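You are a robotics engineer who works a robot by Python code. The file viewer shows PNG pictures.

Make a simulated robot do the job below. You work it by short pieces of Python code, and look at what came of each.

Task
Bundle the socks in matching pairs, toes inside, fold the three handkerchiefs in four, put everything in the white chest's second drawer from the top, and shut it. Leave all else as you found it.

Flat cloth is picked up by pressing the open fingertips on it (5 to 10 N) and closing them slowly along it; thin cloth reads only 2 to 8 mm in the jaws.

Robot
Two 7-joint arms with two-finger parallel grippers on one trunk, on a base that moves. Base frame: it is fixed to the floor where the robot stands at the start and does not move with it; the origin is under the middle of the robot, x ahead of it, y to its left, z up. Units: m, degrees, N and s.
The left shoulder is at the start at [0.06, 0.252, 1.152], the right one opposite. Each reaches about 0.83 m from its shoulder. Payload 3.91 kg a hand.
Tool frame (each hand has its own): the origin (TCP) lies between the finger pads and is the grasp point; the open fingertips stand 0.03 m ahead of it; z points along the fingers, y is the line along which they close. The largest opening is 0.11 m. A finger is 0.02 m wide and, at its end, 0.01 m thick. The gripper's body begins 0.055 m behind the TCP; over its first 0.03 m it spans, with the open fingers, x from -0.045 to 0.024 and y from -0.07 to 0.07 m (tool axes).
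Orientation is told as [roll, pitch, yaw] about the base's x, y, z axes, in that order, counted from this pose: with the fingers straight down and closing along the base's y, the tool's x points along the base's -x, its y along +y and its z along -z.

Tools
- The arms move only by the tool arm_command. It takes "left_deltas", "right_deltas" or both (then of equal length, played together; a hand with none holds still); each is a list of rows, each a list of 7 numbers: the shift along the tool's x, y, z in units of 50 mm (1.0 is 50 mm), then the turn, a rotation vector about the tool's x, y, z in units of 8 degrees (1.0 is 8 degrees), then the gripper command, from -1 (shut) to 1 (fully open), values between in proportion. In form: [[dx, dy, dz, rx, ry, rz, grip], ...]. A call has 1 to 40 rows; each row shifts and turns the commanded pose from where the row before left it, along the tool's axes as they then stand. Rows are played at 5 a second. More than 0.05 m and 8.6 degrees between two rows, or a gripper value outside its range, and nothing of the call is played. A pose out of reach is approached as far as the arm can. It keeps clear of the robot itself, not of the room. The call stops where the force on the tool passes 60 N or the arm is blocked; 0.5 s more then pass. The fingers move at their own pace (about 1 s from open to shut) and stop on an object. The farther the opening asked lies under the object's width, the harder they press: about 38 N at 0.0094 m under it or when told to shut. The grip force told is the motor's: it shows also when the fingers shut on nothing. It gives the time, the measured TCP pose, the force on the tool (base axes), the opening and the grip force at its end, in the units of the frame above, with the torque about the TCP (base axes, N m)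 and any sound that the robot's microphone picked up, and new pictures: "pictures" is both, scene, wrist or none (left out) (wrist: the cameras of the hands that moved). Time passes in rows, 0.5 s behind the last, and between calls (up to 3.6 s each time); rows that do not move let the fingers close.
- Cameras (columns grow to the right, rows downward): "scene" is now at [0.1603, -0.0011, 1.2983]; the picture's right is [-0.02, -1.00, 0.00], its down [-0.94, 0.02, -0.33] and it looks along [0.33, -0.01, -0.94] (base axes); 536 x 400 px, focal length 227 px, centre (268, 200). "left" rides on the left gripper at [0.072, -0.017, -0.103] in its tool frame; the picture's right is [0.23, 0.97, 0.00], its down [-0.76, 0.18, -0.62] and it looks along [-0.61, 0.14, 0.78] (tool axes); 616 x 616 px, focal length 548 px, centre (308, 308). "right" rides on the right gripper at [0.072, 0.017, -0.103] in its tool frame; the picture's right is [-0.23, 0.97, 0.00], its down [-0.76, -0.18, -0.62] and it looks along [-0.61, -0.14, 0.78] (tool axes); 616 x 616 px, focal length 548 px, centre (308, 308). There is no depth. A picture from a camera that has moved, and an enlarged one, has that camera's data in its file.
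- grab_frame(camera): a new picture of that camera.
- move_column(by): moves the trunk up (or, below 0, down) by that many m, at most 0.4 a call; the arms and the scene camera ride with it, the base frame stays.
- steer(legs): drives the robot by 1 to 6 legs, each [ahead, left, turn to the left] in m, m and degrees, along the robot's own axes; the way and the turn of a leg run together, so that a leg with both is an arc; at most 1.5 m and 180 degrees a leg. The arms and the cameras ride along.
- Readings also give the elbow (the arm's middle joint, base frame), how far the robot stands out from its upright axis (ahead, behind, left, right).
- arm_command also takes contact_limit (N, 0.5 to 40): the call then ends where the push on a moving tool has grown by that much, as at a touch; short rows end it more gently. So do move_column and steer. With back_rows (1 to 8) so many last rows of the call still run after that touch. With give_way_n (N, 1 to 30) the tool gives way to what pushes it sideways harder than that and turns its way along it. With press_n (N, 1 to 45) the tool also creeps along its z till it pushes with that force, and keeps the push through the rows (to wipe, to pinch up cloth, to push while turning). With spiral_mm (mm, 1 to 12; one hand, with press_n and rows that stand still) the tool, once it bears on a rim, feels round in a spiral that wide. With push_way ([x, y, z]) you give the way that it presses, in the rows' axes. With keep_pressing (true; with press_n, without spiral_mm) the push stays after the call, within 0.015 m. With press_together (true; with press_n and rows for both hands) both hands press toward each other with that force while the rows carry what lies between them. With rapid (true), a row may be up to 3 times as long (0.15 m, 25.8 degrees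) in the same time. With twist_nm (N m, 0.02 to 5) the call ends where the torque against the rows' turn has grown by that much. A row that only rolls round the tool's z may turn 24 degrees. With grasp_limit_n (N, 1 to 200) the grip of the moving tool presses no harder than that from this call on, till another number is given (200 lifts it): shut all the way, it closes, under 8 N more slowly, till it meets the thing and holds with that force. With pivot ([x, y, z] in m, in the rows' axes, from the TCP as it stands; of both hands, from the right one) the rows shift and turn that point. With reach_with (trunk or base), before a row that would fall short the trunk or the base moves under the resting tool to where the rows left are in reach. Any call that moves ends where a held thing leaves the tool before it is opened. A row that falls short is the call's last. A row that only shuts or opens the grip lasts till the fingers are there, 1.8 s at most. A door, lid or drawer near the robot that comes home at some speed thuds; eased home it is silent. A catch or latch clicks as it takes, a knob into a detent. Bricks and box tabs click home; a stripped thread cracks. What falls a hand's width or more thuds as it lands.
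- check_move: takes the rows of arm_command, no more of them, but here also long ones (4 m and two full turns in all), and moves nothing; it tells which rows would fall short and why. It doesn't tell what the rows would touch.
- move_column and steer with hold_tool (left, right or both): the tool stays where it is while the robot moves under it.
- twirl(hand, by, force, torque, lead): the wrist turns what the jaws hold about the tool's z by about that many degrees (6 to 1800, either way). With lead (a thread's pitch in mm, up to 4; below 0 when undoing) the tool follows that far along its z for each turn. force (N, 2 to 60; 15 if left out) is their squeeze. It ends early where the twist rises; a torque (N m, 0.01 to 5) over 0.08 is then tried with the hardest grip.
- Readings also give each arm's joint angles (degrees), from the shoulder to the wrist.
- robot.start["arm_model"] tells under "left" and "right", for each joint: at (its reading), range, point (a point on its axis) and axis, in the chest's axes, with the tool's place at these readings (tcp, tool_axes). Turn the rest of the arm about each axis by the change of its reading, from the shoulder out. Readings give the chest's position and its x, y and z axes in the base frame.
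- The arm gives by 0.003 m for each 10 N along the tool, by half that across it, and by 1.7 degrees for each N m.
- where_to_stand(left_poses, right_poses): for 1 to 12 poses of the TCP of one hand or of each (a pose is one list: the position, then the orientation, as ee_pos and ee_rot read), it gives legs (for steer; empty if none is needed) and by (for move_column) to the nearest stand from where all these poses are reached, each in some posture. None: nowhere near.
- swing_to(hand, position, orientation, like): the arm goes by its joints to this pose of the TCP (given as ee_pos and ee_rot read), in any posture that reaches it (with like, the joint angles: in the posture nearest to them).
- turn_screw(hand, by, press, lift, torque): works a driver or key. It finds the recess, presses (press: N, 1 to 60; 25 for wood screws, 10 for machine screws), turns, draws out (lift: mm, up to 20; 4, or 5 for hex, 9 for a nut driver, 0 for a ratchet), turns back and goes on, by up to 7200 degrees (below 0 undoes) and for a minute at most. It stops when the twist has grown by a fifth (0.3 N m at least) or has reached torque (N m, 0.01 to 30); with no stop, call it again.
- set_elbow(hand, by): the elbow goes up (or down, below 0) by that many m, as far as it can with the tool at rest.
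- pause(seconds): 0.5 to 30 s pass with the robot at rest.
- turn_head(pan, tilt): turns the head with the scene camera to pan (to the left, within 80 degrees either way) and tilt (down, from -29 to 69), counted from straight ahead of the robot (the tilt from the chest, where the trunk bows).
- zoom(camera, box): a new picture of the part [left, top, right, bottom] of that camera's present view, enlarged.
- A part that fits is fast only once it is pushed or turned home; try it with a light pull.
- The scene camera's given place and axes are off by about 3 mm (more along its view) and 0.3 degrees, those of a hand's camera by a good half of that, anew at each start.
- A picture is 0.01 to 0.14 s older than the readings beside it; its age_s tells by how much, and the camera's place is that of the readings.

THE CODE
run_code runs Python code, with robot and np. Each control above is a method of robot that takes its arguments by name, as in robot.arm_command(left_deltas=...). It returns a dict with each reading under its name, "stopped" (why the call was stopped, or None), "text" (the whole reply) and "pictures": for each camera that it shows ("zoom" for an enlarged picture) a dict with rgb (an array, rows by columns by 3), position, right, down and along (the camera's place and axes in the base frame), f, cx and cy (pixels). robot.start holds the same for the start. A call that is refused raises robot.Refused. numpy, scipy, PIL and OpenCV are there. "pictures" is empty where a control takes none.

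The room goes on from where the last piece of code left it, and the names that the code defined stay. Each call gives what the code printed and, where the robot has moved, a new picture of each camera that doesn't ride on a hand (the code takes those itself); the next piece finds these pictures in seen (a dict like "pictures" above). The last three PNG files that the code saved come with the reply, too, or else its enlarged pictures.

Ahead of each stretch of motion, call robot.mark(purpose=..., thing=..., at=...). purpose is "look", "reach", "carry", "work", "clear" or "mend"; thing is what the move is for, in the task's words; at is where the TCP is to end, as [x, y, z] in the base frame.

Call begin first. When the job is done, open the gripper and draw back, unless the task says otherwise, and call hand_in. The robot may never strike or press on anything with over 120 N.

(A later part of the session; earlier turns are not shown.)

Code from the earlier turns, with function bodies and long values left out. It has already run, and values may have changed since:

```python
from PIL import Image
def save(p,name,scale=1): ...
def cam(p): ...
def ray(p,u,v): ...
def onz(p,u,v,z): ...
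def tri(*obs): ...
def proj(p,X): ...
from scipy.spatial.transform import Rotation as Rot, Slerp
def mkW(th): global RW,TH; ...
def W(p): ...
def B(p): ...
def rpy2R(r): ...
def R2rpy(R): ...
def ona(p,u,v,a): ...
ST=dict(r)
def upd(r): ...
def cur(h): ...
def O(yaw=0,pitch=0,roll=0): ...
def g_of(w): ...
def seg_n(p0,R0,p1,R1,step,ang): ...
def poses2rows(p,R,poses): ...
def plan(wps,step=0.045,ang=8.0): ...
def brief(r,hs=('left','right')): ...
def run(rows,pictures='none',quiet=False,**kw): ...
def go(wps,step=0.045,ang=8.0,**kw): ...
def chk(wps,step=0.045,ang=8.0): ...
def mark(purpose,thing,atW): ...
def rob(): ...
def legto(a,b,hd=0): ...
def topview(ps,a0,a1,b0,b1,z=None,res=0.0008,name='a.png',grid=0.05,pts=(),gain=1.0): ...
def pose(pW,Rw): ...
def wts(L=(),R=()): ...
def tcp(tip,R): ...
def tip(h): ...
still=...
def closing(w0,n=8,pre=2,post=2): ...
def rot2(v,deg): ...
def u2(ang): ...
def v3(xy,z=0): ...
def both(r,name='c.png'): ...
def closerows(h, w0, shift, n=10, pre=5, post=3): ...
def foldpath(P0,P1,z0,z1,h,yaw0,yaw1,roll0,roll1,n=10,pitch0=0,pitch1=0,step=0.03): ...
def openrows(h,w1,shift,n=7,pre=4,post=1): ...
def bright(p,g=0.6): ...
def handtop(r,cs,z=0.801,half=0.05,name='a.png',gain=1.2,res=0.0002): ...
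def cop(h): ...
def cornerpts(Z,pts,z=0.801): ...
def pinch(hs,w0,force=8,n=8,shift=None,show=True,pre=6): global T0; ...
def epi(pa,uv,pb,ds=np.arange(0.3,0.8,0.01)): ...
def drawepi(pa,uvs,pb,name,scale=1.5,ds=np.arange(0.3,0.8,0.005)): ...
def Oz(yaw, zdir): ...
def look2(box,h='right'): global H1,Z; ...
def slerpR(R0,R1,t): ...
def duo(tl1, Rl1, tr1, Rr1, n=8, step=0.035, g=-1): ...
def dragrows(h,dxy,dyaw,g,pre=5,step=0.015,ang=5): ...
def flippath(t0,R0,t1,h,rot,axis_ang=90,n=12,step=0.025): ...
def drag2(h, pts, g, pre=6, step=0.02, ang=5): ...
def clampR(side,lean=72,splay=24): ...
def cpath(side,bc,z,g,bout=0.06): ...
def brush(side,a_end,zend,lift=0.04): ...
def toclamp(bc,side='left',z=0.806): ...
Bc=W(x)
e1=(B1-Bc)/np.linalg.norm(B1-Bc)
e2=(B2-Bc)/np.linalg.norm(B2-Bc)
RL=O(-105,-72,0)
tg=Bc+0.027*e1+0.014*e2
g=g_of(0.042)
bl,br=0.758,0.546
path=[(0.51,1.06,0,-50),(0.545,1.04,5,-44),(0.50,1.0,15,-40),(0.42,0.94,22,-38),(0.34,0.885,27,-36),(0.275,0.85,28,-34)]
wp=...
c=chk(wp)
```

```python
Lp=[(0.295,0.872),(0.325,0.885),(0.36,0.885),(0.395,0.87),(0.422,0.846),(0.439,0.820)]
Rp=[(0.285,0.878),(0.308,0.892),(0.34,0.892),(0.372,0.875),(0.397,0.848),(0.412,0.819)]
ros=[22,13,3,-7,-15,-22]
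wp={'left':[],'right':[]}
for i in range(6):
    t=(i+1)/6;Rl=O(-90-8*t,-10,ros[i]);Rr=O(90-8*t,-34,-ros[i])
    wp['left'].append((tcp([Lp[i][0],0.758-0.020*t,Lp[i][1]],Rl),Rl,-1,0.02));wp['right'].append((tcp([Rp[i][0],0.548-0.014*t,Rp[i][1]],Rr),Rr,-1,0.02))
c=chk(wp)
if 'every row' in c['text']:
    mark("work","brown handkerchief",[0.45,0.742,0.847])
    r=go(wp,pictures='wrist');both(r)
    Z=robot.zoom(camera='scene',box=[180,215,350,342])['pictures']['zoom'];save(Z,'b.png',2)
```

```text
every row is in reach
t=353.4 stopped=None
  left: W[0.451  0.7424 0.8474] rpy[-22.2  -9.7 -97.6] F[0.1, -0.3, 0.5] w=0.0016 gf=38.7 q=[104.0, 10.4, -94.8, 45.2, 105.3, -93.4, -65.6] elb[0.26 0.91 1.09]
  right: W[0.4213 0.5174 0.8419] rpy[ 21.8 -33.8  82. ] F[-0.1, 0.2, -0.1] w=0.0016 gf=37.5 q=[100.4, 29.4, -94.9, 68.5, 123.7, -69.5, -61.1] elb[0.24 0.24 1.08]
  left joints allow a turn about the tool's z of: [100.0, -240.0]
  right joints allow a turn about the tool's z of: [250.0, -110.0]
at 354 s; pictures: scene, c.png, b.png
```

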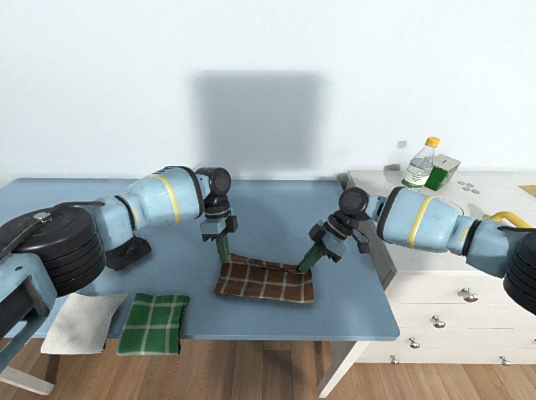

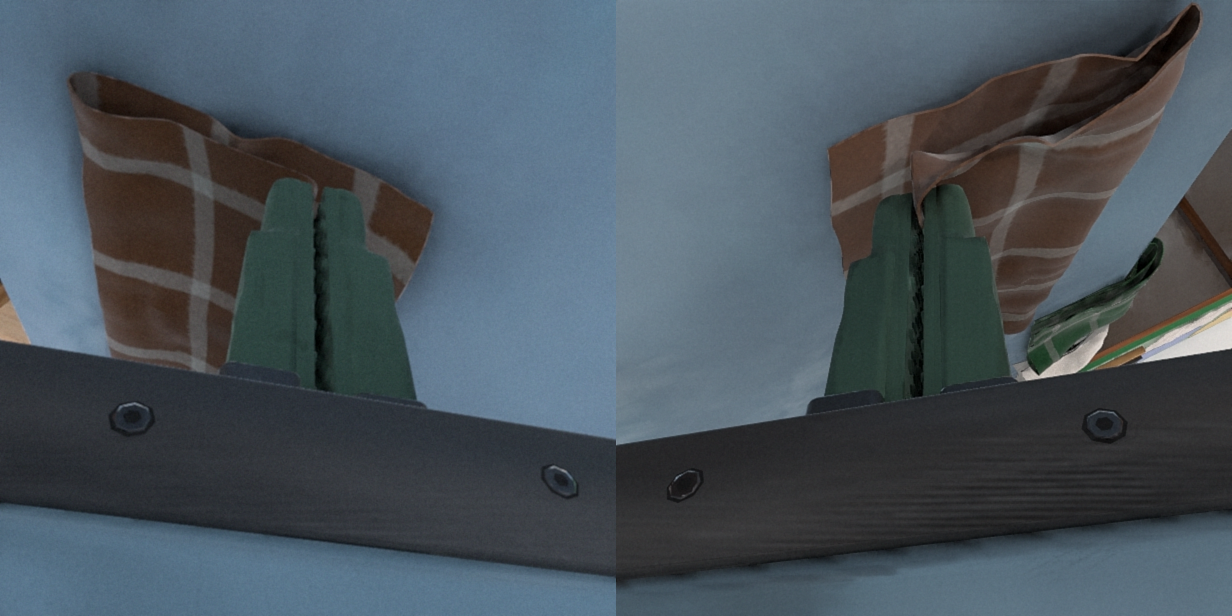

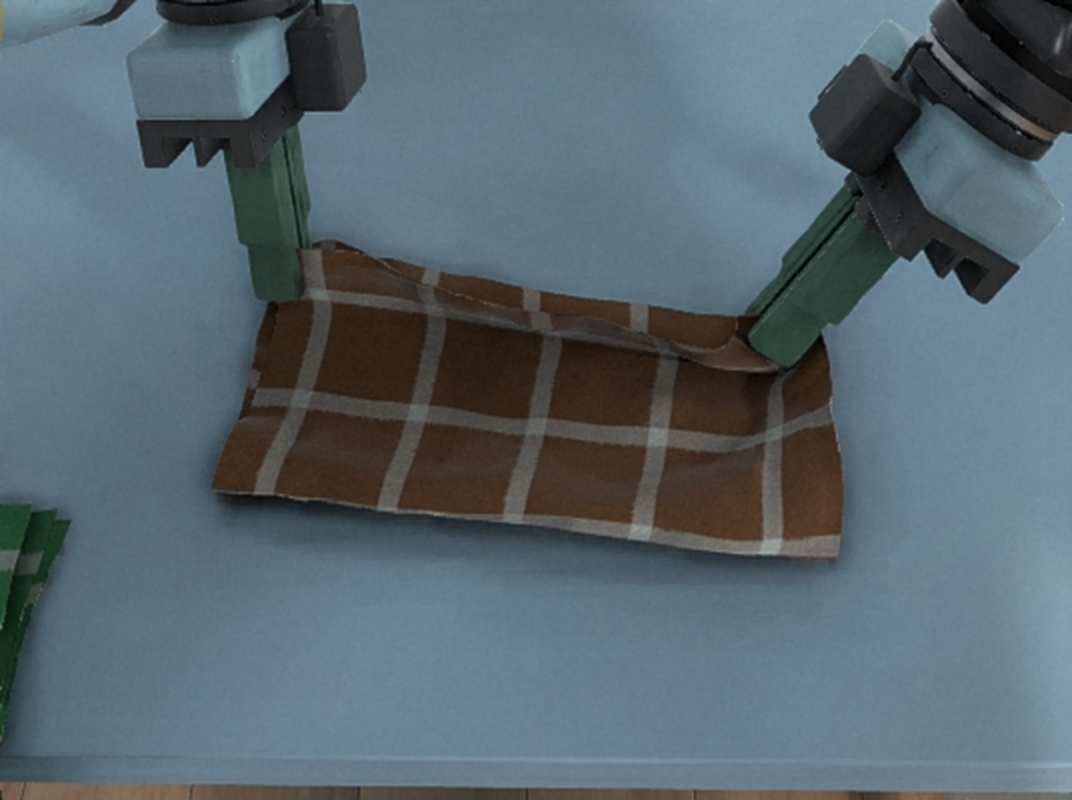

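```python
g=g_of(0.04);n_=np.array([0.985,-0.17,0])
a=tip('left');b=tip('right')
Rl1=O(-98,-8,-10);Rl2=O(-98,-4,0);Rr1=O(82,-26,10);Rr2=O(82,-6,0)
def zz(p,z): p=np.array(p,float);p[2]=z;return p
wp={'left':[(tcp(a+0.019*n_,Rl1),Rl1,g,0.005),(tcp(zz(a+0.024*n_,0.817),Rl2),Rl2,g),(tcp(zz(a+0.058*n_,0.815),Rl2),Rl2,g,0.01),(tcp(zz(a+0.055*n_,0.855),Rl2),Rl2,g,0.025),(tcp([0.395,0.645,0.87],O(-9)),O(-9),g_of(0.10))],
    'right':[(tcp(b+0.017*n_+[0,0,0.002],Rr1),Rr1,g,0.005),(tcp(zz(b+0.006*n_+[0,0.016,0],0.815),Rr2),Rr2,g),(tcp(zz(b+0.056*n_+[0,0.010,0],0.809),Rr2),Rr2,g,0.01),(tcp(zz(b+0.053*n_,0.855),Rr2),Rr2,g,0.025),(tcp([0.30,0.38,0.92],O(45)),O(45),g)]}
c=chk(wp)
if 'every row' in c['text']:
    mark("clear","brown handkerchief",[0.395,0.645,0.90])
    r=go(wp,pictures='wrist');both(r)
    Z=robot.zoom(camera='scene',box=[180,215,350,342])['pictures']['zoom'];save(Z,'b.png',2)
    topview([Z],0.28,0.52,0.47,0.81,name='a.png',res=0.0004,z=0.805,grid=0.02,gain=1.2)
```

```text
every row is in reach
t=359.2 stopped=None
  left: W[0.3949 0.6451 0.9001] rpy[-0.1 -0.2 -9.2] F[0.3, -0.1, 0.5] w=0.1003 gf=0.1 q=[114.9, 12.1, -101.1, 83.9, 90.9, -78.7, 62.3] elb[0.27 0.92 1.15]
  right: W[0.3003 0.3784 0.9505] rpy[ 0.4 -0.2 45.2] F[0.5, -0.4, -0.3] w=0.0404 gf=0.0 q=[135.6, 54.6, -117.5, 122.7, 94.8, -74.6, 19.5] elb[0.15 0.12 1.22]
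  left joints allow a turn about the tool's z of: [230.0, -110.0]
  right joints allow a turn about the tool's z of: [150.0, -190.0]
at 359 s; pictures: scene, c.png, b.png, a.png
```

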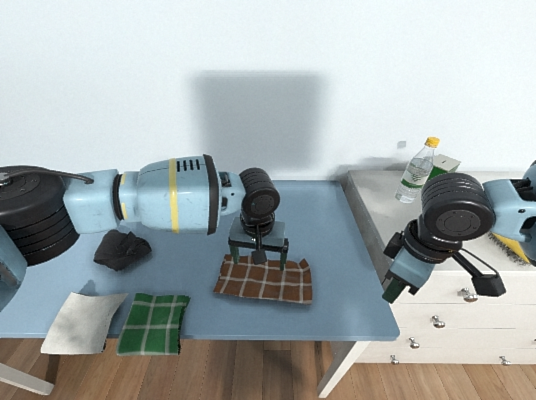

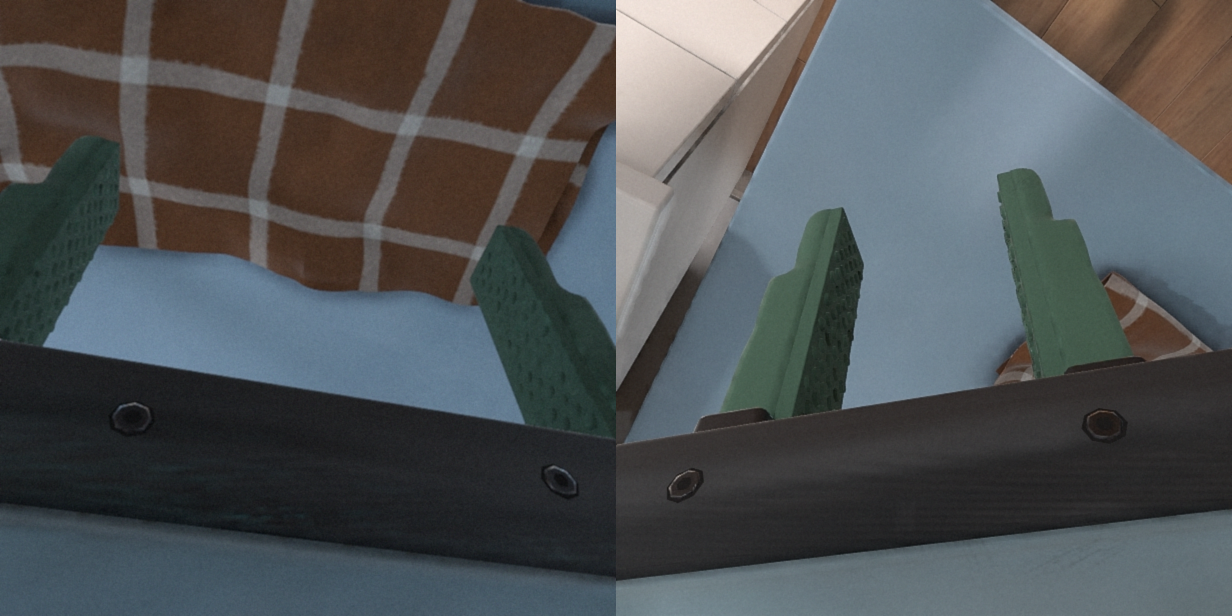

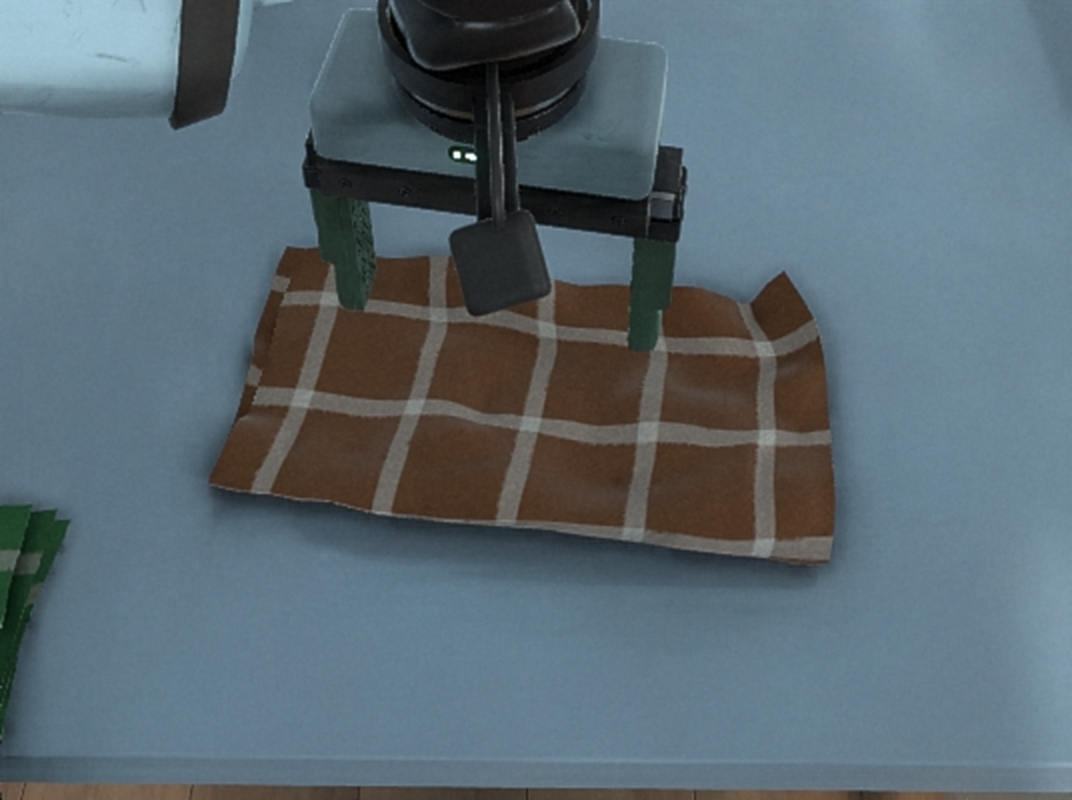

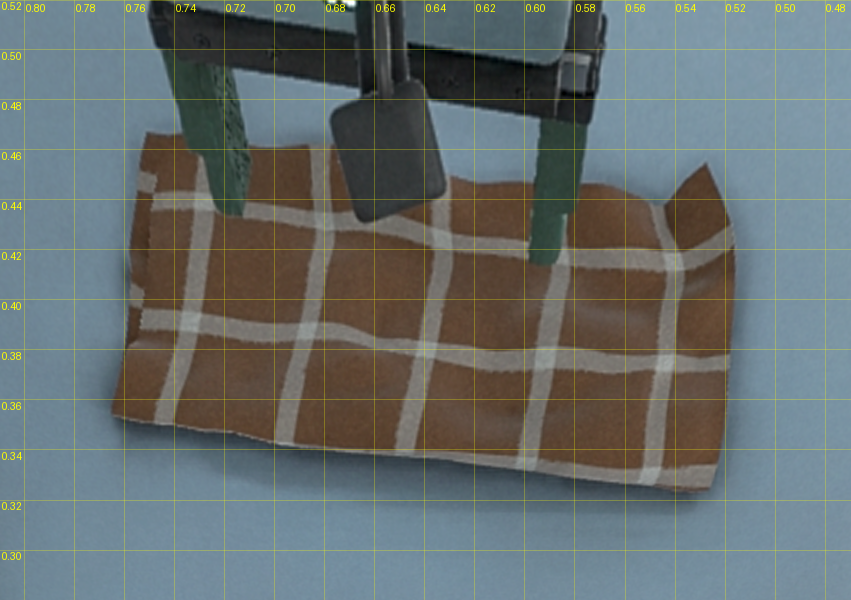

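```python
pc=np.array([0.399,0.635]);RH=O(-7);gw=g_of(0.10)
mark("work","brown handkerchief",[0.349,0.63,0.835])
go({'left':[(tcp([*pc,0.814],RH),RH,gw,0.02)]},quiet=True)
r=run({'left_deltas':dragrows('left',np.array([0.349,0.63])-pc,-83,gw,pre=6)},press_n=5)
wp=toclamp(0.63)
c=chk(wp)
if 'every row' in c['text']:
    mark("reach","brown handkerchief",[0.215,0.64,0.81])
    r=go(wp,pictures='wrist');both(r)
    Z=robot.zoom(camera='scene',box=[180,225,370,367])['pictures']['zoom'];save(Z,'b.png',2)
    topview([Z],0.20,0.52,0.51,0.75,name='a.png',res=0.0004,z=0.805,grid=0.02,gain=1.2)
```

```text
t=365.3 stopped=None
  left: W[0.3493 0.6299 0.8335] rpy[  0.2  -0.3 -89.7] F[0.8, 0.3, 5.2] w=0.1003 gf=0.0 q=[107.8, 11.1, -103.6, 89.4, 82.8, -74.7, -9.9] elb[0.27 0.92 1.11]
  left joints allow a turn about the tool's z of: [160.0, -180.0]
every row is in reach
t=369.8 stopped=None
  left: W[0.2149 0.6405 0.8093] rpy[  79.8    0.3 -110.1] F[0.5, 0.3, 0.8] w=0.0496 gf=0.0 q=[73.3, 20.1, -122.6, 120.1, -47.1, -96.4, 12.8] elb[0.17 0.97 0.93]
  left joints allow a turn about the tool's z of: [210.0, -200.0]
at 370 s; pictures: scene, c.png, b.png, a.png
```

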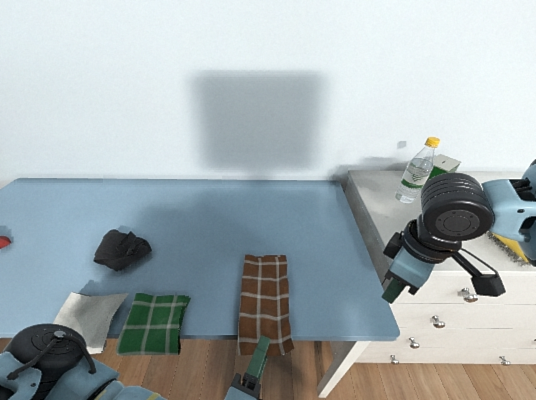

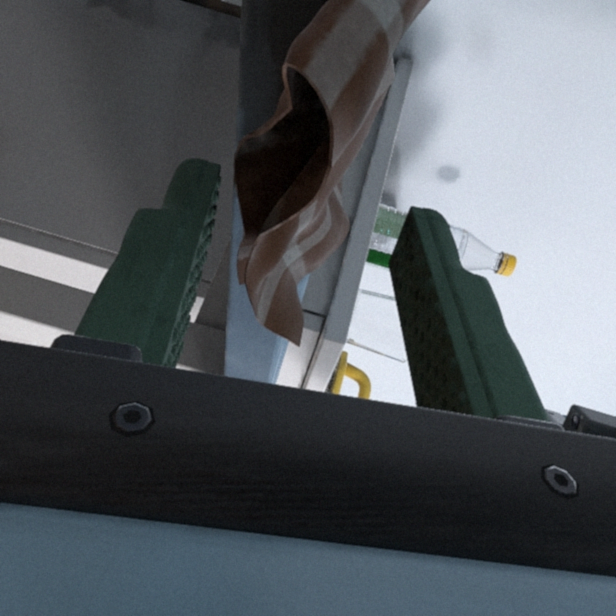

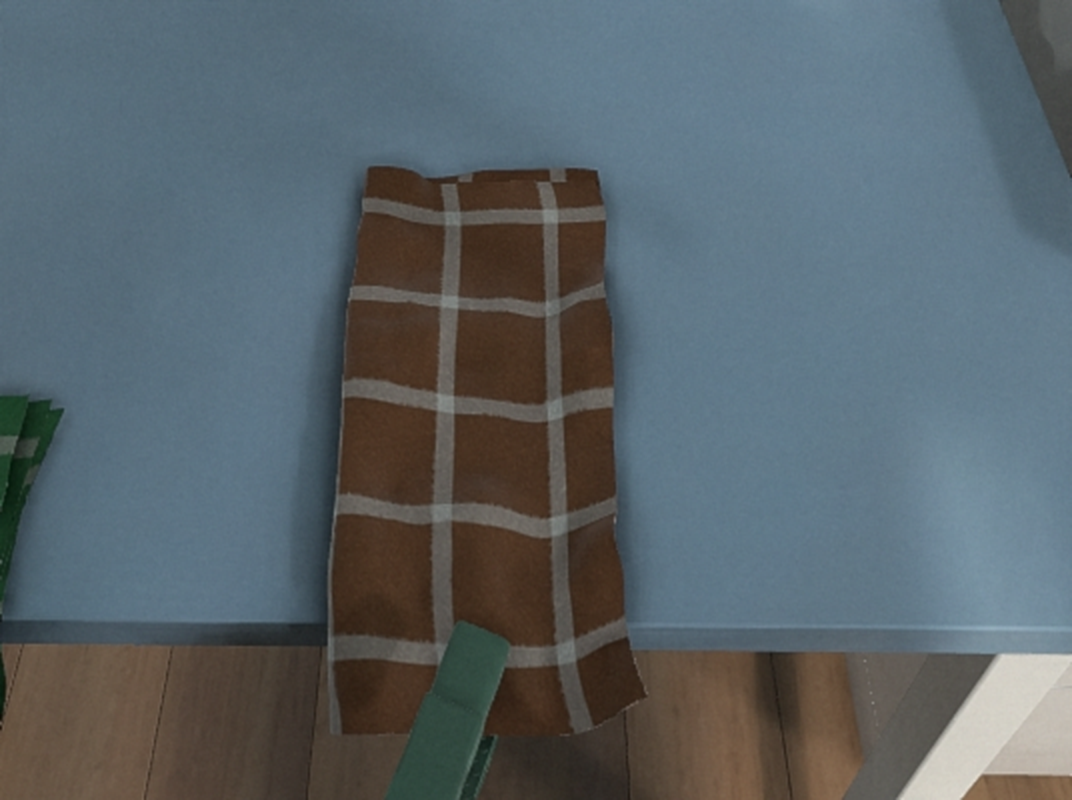

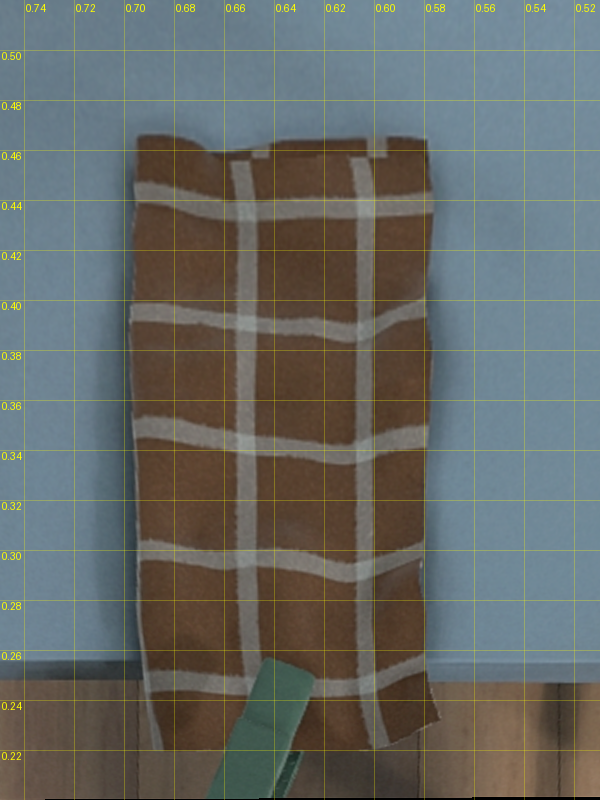

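```python
RC=clampR('left',80,20)
t0=np.array([0.253,0.628,0.803])
mark("work","brown handkerchief",[0.44,0.642,0.85])
r=go({'left':[(tcp(t0,RC),RC,g_of(0.042),0.006),(None,None,-1),(None,None,-1)]},quiet=True)
wp={'left':flippath(t0,RC,[0.434,0.631,0.824],0.073,94,90.5)}
c=chk(wp)
if 'every row' in c['text'] and ST['left_width']>0.001:
    r=go(wp,pictures='wrist');both(r)
    Z=robot.zoom(camera='scene',box=[200,220,340,325])['pictures']['zoom'];save(Z,'a.png',2)
    a=tip('left');g=g_of(0.04);R1=O(-89,-10,-6);RH=O(-90);R2=O(-89,-4,4)
    wp={'left':[(tcp(a+[0.019,0,0.001],R1),R1,g,0.005),(tcp([0.492,0.63,0.820],R2),R2,g,0.01),(tcp([0.486,0.632,0.85],R2),R2,g,0.025),(tcp([0.415,0.632,0.86],RH),RH,g)]}
    c=chk(wp)
    if 'every row' in c['text']:
        mark("clear","brown handkerchief",[0.415,0.632,0.89])
        r=go(wp,pictures='wrist')
        Z=robot.zoom(camera='scene',box=[200,220,340,325])['pictures']['zoom'];save(Z,'b.png',2)
        topview([r['pictures']['left']],0.31,0.51,0.53,0.73,name='c.png',res=0.0003,z=0.81,grid=0.02,gain=1.2)
```

```text
every row is in reach
t=376.5 stopped=None
  left: W[0.4417 0.6415 0.8506] rpy[-14.2 -20.1 -88.2] F[0.0, 0.1, 0.3] w=0.0024 gf=38.3 q=[94.0, 9.5, -74.3, 58.2, 90.2, -84.3, -46.4] elb[0.25 0.91 1.04]
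  left joints allow a turn about the tool's z of: [120.0, -220.0]
every row is in reach
t=379.4 stopped=None
  left: W[0.415  0.6322 0.8899] rpy[  0.1   0.  -89.8] F[0.3, -0.1, 0.5] w=0.0394 gf=0.1 q=[103.0, 8.8, -85.6, 75.9, 77.8, -89.5, -23.3] elb[0.26 0.9  1.09]
  left joints allow a turn about the tool's z of: [150.0, -200.0]
at 379 s; pictures: scene, a.png, b.png, c.png
```

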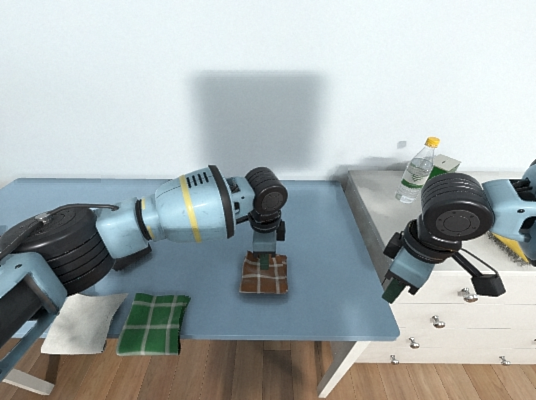

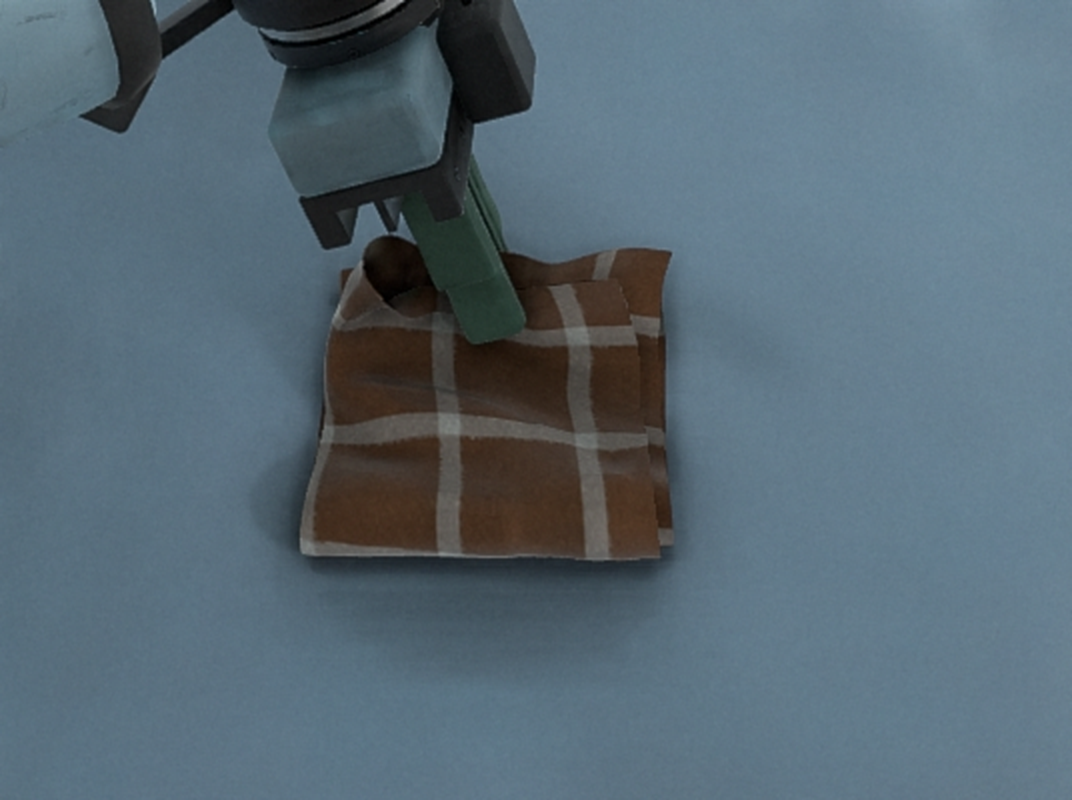

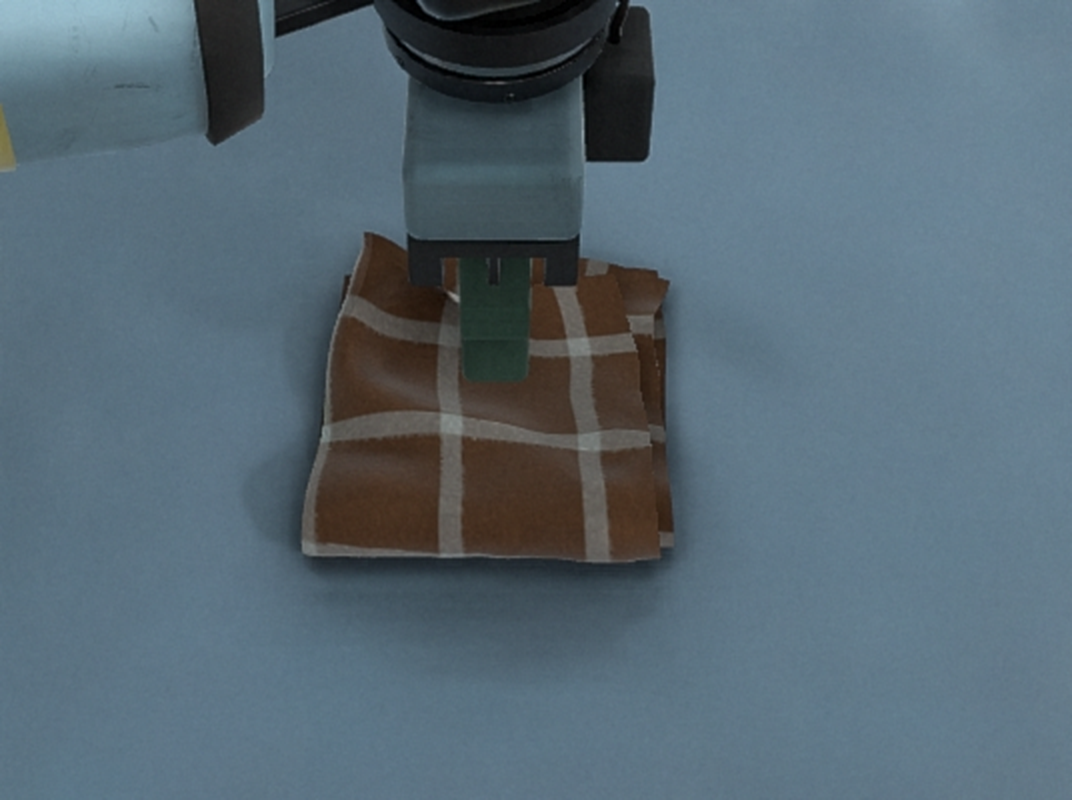

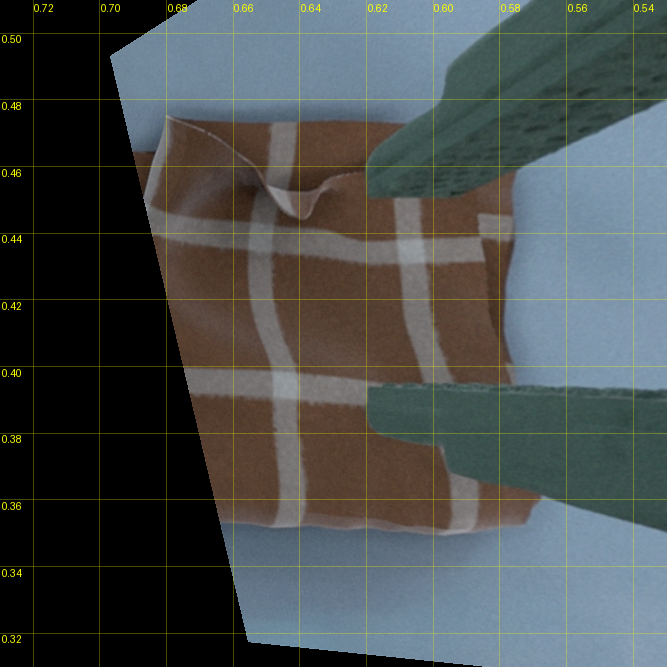

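```python
pc=np.array([0.416,0.632]);RH=O(-90);g2=g_of(0.02)
mark("reach","brown handkerchief",[0.288,0.632,0.836])
go({'left':[(tcp([*pc,0.816],RH),RH,g2,0.018)]},quiet=True)
r=run({'left_deltas':drag2('left',[((-0.128,0.0),1.0)],g2)},press_n=5)
gw=g_of(0.05)
wp=toclamp(0.632,z=0.809)
wp['left'][1]=(wp['left'][1][0],wp['left'][1][1],gw)
c=chk(wp)
if 'every row' in c['text']:
    r=go(wp,pictures='wrist');both(r)
    Z=robot.zoom(camera='scene',box=[200,275,340,380])['pictures']['zoom'];save(Z,'b.png',2)
    topview([Z],0.20,0.40,0.53,0.73,name='a.png',res=0.0004,z=0.808,grid=0.02,gain=1.2)
```

```text
t=383.5 stopped=None
  left: W[0.2877 0.6314 0.8341] rpy[ -0.1  -0.4 -89.5] F[1.5, 0.1, 5.3] w=0.0196 gf=0.1 q=[93.5, 15.0, -89.1, 102.6, 68.8, -89.6, -2.3] elb[0.24 0.94 1.04]
  left joints allow a turn about the tool's z of: [170.0, -190.0]
every row is in reach
t=388.0 stopped=None
  left: W[0.2147 0.6415 0.8125] rpy[  79.5    0.2 -109.5] F[0.3, 0.3, 0.6] w=0.0498 gf=0.0 q=[68.5, 22.7, -116.9, 120.8, -49.5, -92.8, 8.5] elb[0.15 0.98 0.92]
  left joints allow a turn about the tool's z of: [210.0, -200.0]
at 388 s; pictures: scene, c.png, b.png, a.png
```

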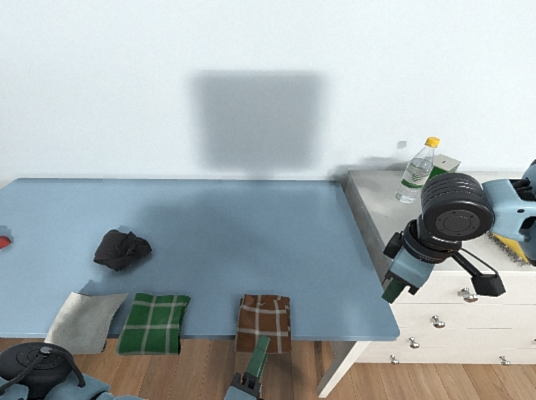

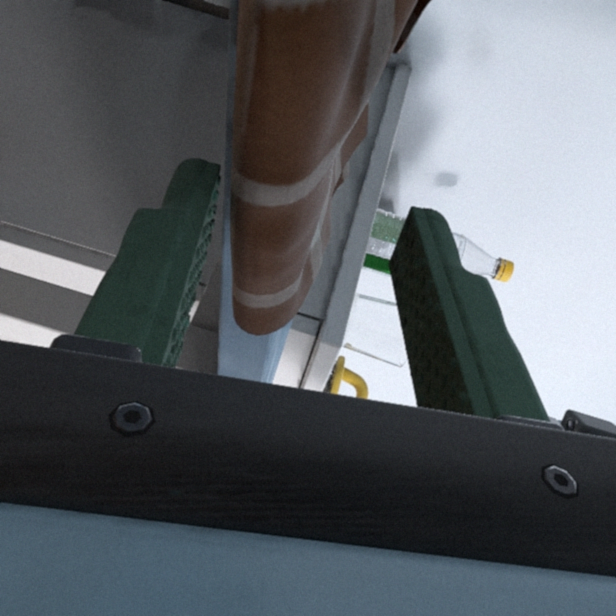

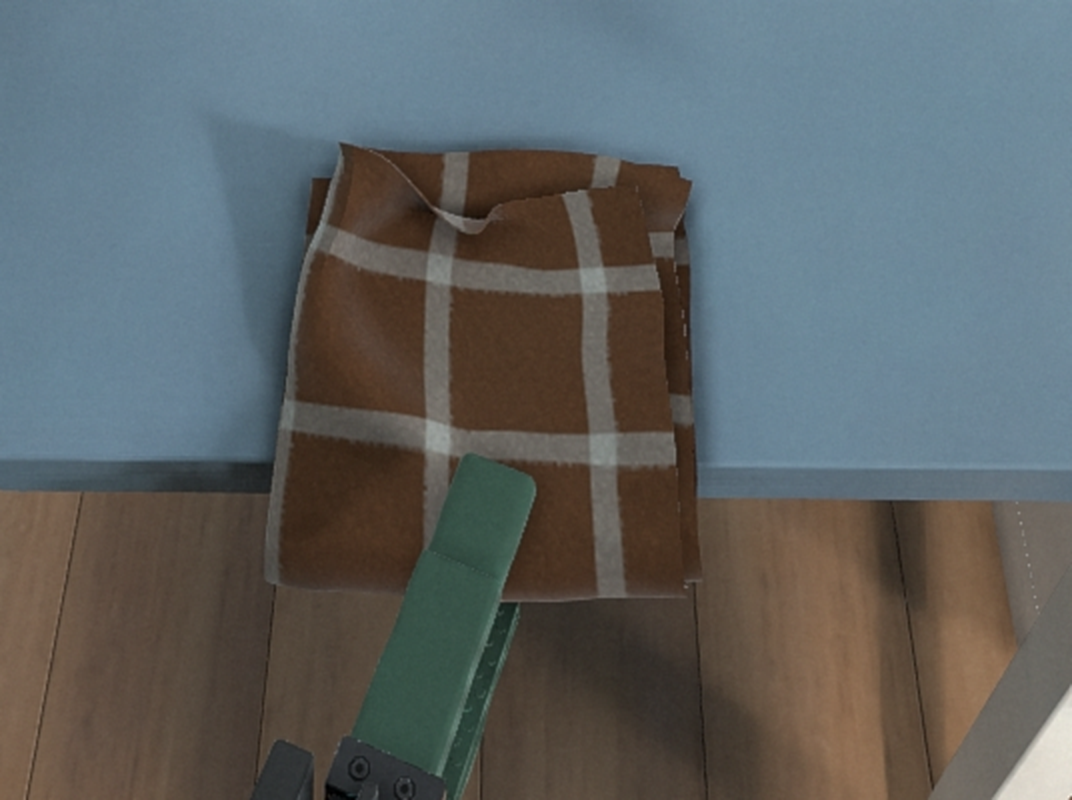

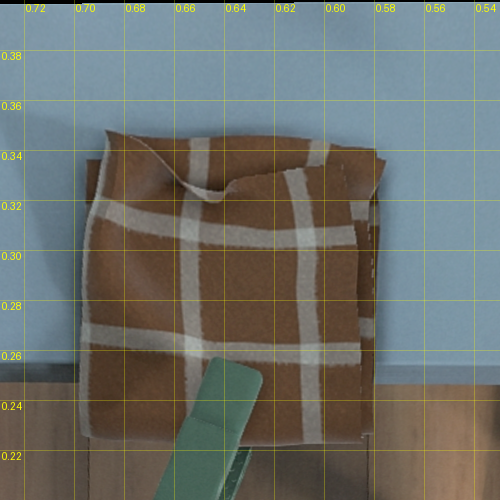

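```python
import inspect
print(tip('left'),tip('right'),rob())
print(ST.keys())
s=robot.grab_frame(camera='scene'); l=robot.grab_frame(camera='left')
save(s['pictures']['scene'],'s.png',2); save(l['pictures']['left'],'l.png',1)
```

```text
[0.2425 0.6317 0.807 ] [0.3005 0.3789 0.9205] (array([-0.1205,  0.6295]), np.float64(0.3000000000000007))
dict_keys(['stopped', 'text', 'clock', 'left_ee_pos', 'left_ee_rot', 'left_ft_force', 'left_torque', 'left_width', 'left_gripper_force', 'left_joint angles', 'left_elbow', 'right_ee_pos', 'right_ee_rot', 'right_ft_force', 'right_torque', 'right_width', 'right_gripper_force', 'right_joint angles', 'right_elbow', 'trunk travel left (down, up)', 'robot x, y, heading', 'stands out', 'chest position', 'chest axes', 'head pan, tilt', 'pictures', "left joints allow a turn about the tool's z of", "right joints allow a turn about the tool's z of", 'left_mean force', 'right_mean force', 'right hand out of reach, approached as far as the arm can'])
at 388 s; pictures: s.png, l.png
```

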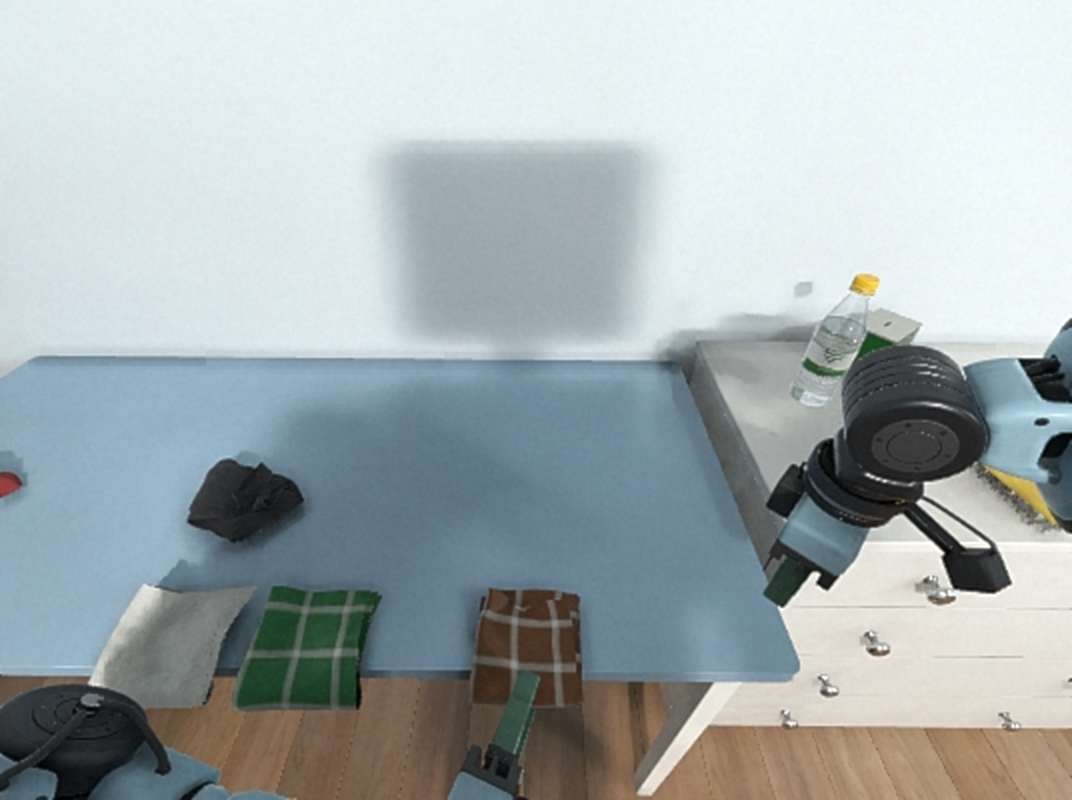

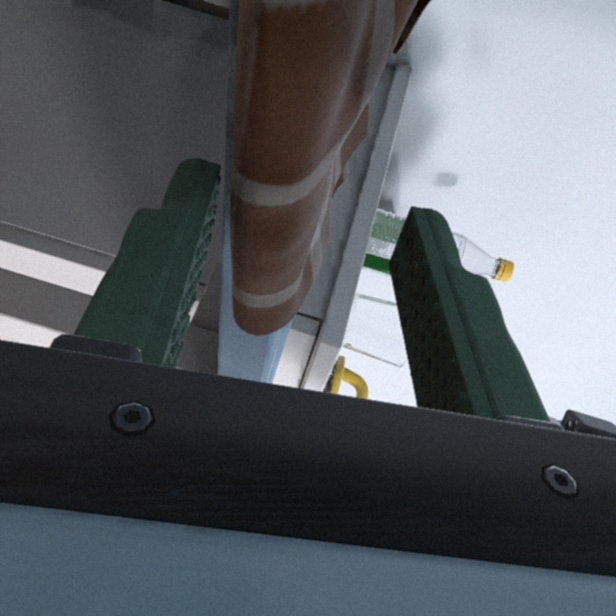

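```python
print(ST['stands out'],ST['trunk travel left (down, up)'],ST['chest position'])
R0=clampR('left',80,20)
mark('reach','brown handkerchief',tcp([0.253,0.630,0.805],R0))
go({'left':[(tcp([0.253,0.630,0.805],R0),R0,g_of(0.036))]})
run({'left_deltas':still(-1,1)+still(-1,2)})
print(tip('left'),ST['left_width'])
wp={'left':[(tcp([0.258,0.63,0.84],clampR('left',65,15)),clampR('left',65,15),-1,0.02),
            (tcp([0.275,0.63,0.89],clampR('left',35,5)),clampR('left',35,5),-1,0.02),
            (tcp([0.28,0.63,0.95],clampR('left',5,-10)),clampR('left',5,-10),-1,0.025)]}
chk(wp)
l=robot.grab_frame(camera='left');save(l['pictures']['left'],'l.png',1)
```

```text
[0.48, 0.28, 0.43, 0.58] [-0.417, 0.097] [-0.2568, 0.5784, 1.1638]
t=388.8 stopped=None
  left: W[0.2256 0.64   0.8098] rpy[  80.1   -0.1 -110. ] F[0.3, 0.2, 0.6] w=0.0358 gf=0.1 q=[69.2, 23.0, -116.4, 119.3, -49.4, -90.7, 10.0] elb[0.15 0.99 0.92]
  left joints allow a turn about the tool's z of: [210.0, -200.0]
t=390.0 stopped=None
  left: W[0.2256 0.64   0.81  ] rpy[  80.2   -0.1 -110. ] F[0.5, 0.2, 1.2] w=0.0027 gf=37.3 q=[69.2, 23.0, -116.4, 119.3, -49.4, -90.7, 10.0] elb[0.15 0.99 0.92]
  left_mean force: [0.44, 0.2, 0.94]
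  right_mean force: [0.15, -0.09, -0.19]
  left joints allow a turn about the tool's z of: [210.0, -200.0]
[0.2534 0.6299 0.8049] 0.0027
every row is in reach
at 390 s; pictures: scene, l.png
```

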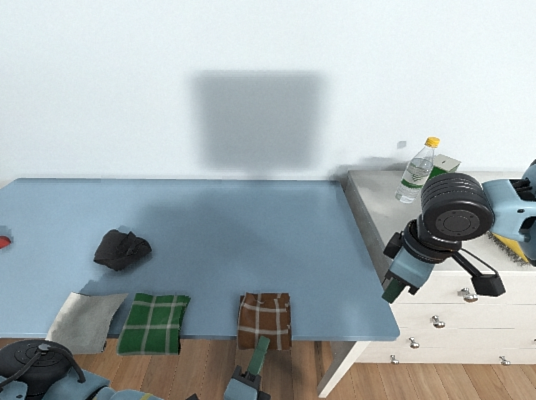

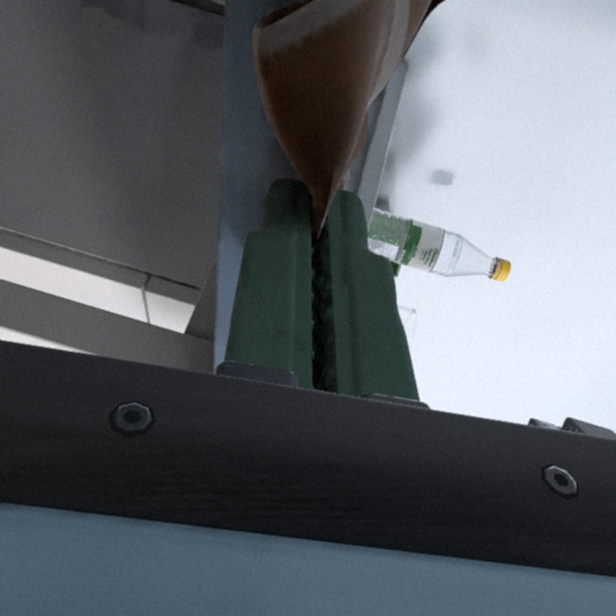

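```python
Ry=lambda d:Rot.from_euler('y',d,degrees=True).as_matrix()
Rz=lambda d:Rot.from_euler('z',d,degrees=True).as_matrix()
Rx=lambda d:Rot.from_euler('x',d,degrees=True).as_matrix()
RC=clampR('left',80,20)
def liftwp(R0,b):
    return [(tcp([0.256,b,0.835],Ry(12)@R0),Ry(12)@R0,-1,0.02),
            (tcp([0.268,b,0.885],Ry(45)@R0),Ry(45)@R0,-1,0.025),
            (tcp([0.275,b,0.96],Ry(80)@R0),Ry(80)@R0,-1,0.03)]
wp={'left':liftwp(RC,0.63)}
r=chk(wp)
if 'every row' in r['text']:
    mark('carry','brown handkerchief',wp['left'][-1][0])
    r=go(wp,pictures='both'); both(r,'b.png')
```

```text
every row is in reach
t=392.9 stopped=None
  left: W[0.2746 0.6403 0.9886] rpy[  0.6 -20.  -93.7] F[0.1, 0.0, 0.0] w=0.0027 gf=37.9 q=[90.7, 22.2, -61.7, 118.3, 79.0, -96.2, -5.9] elb[0.23 0.98 1.04]
  left joints allow a turn about the tool's z of: [160.0, -180.0]
at 393 s; pictures: scene, b.png
```

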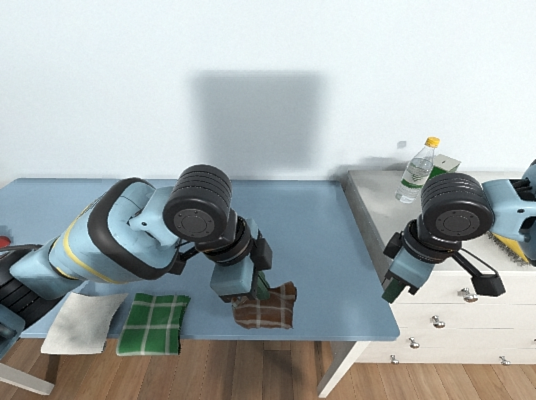

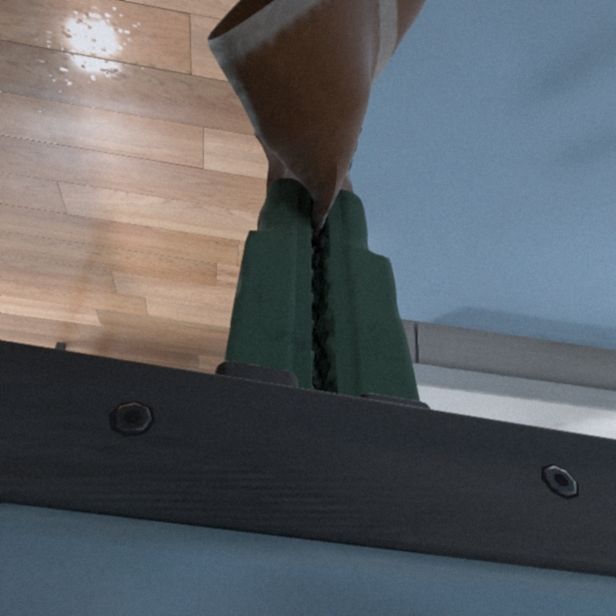

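```python
z=robot.zoom(camera='scene',box=[200,255,320,345]);save(z['pictures']['zoom'],'z1.png',1.5)
z2=robot.zoom(camera='scene',box=[376,250,536,370]);save(z2['pictures']['zoom'],'z2.png',2)
K1=z2['pictures']['zoom']
print(K1['rgb'].shape)
rr=robot.grab_frame(camera='right');save(rr['pictures']['right'],'r.png',1)
```

```text
(400, 536, 3)
at 393 s; pictures: z1.png, z2.png, r.png
```

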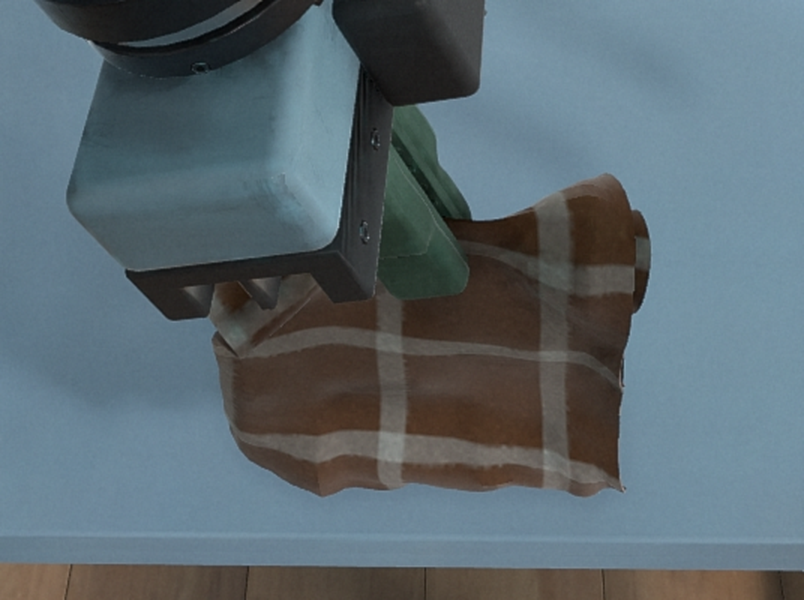

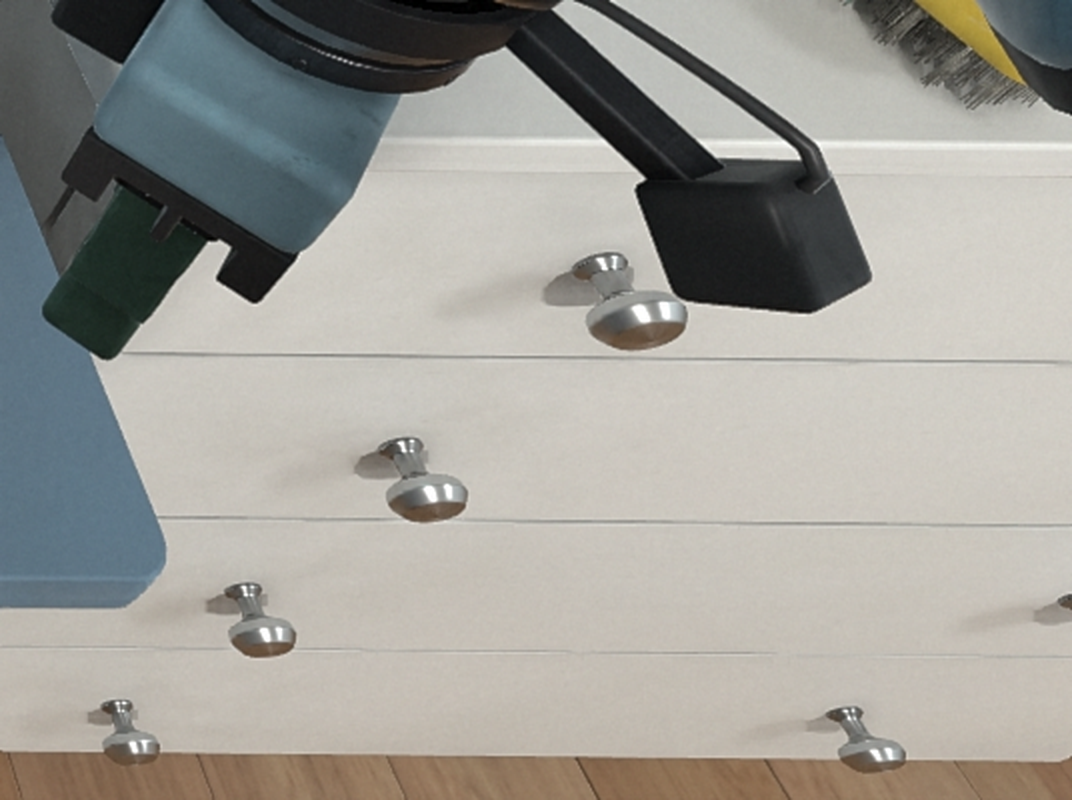

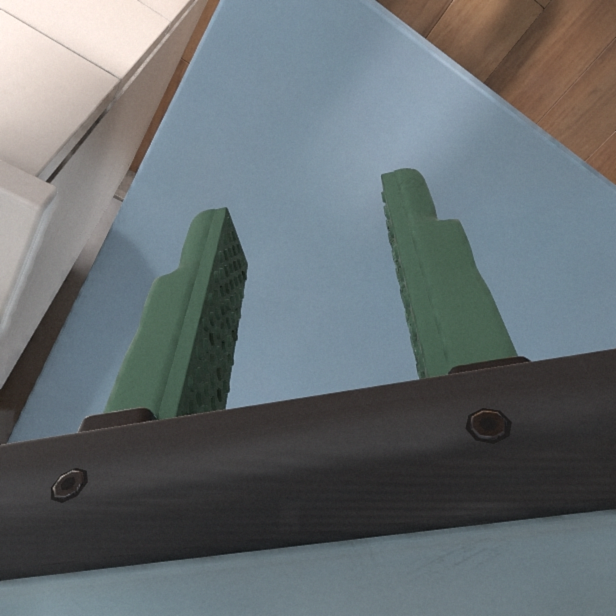

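```python
print(ST['stands out'],W(ST['right_elbow']),W(ST['left_elbow']))
mark('carry','brown handkerchief',[0.115,0.0,0.99])
r=upd(robot.steer(legs=[legto(-0.27,0.0)]));print(r['stopped'],rob(),ST['stands out'])
save(r['pictures']['scene'],'s.png',2)
```

```text
[0.48, 0.28, 0.42, 0.58] [0.1475 0.1217 1.218 ] [0.234  0.9822 1.0381]
None (array([-0.2725, -0.0129]), np.float64(-0.3000000000000007)) [0.48, 0.28, 0.42, 0.58]
at 400 s; pictures: scene, s.png
```

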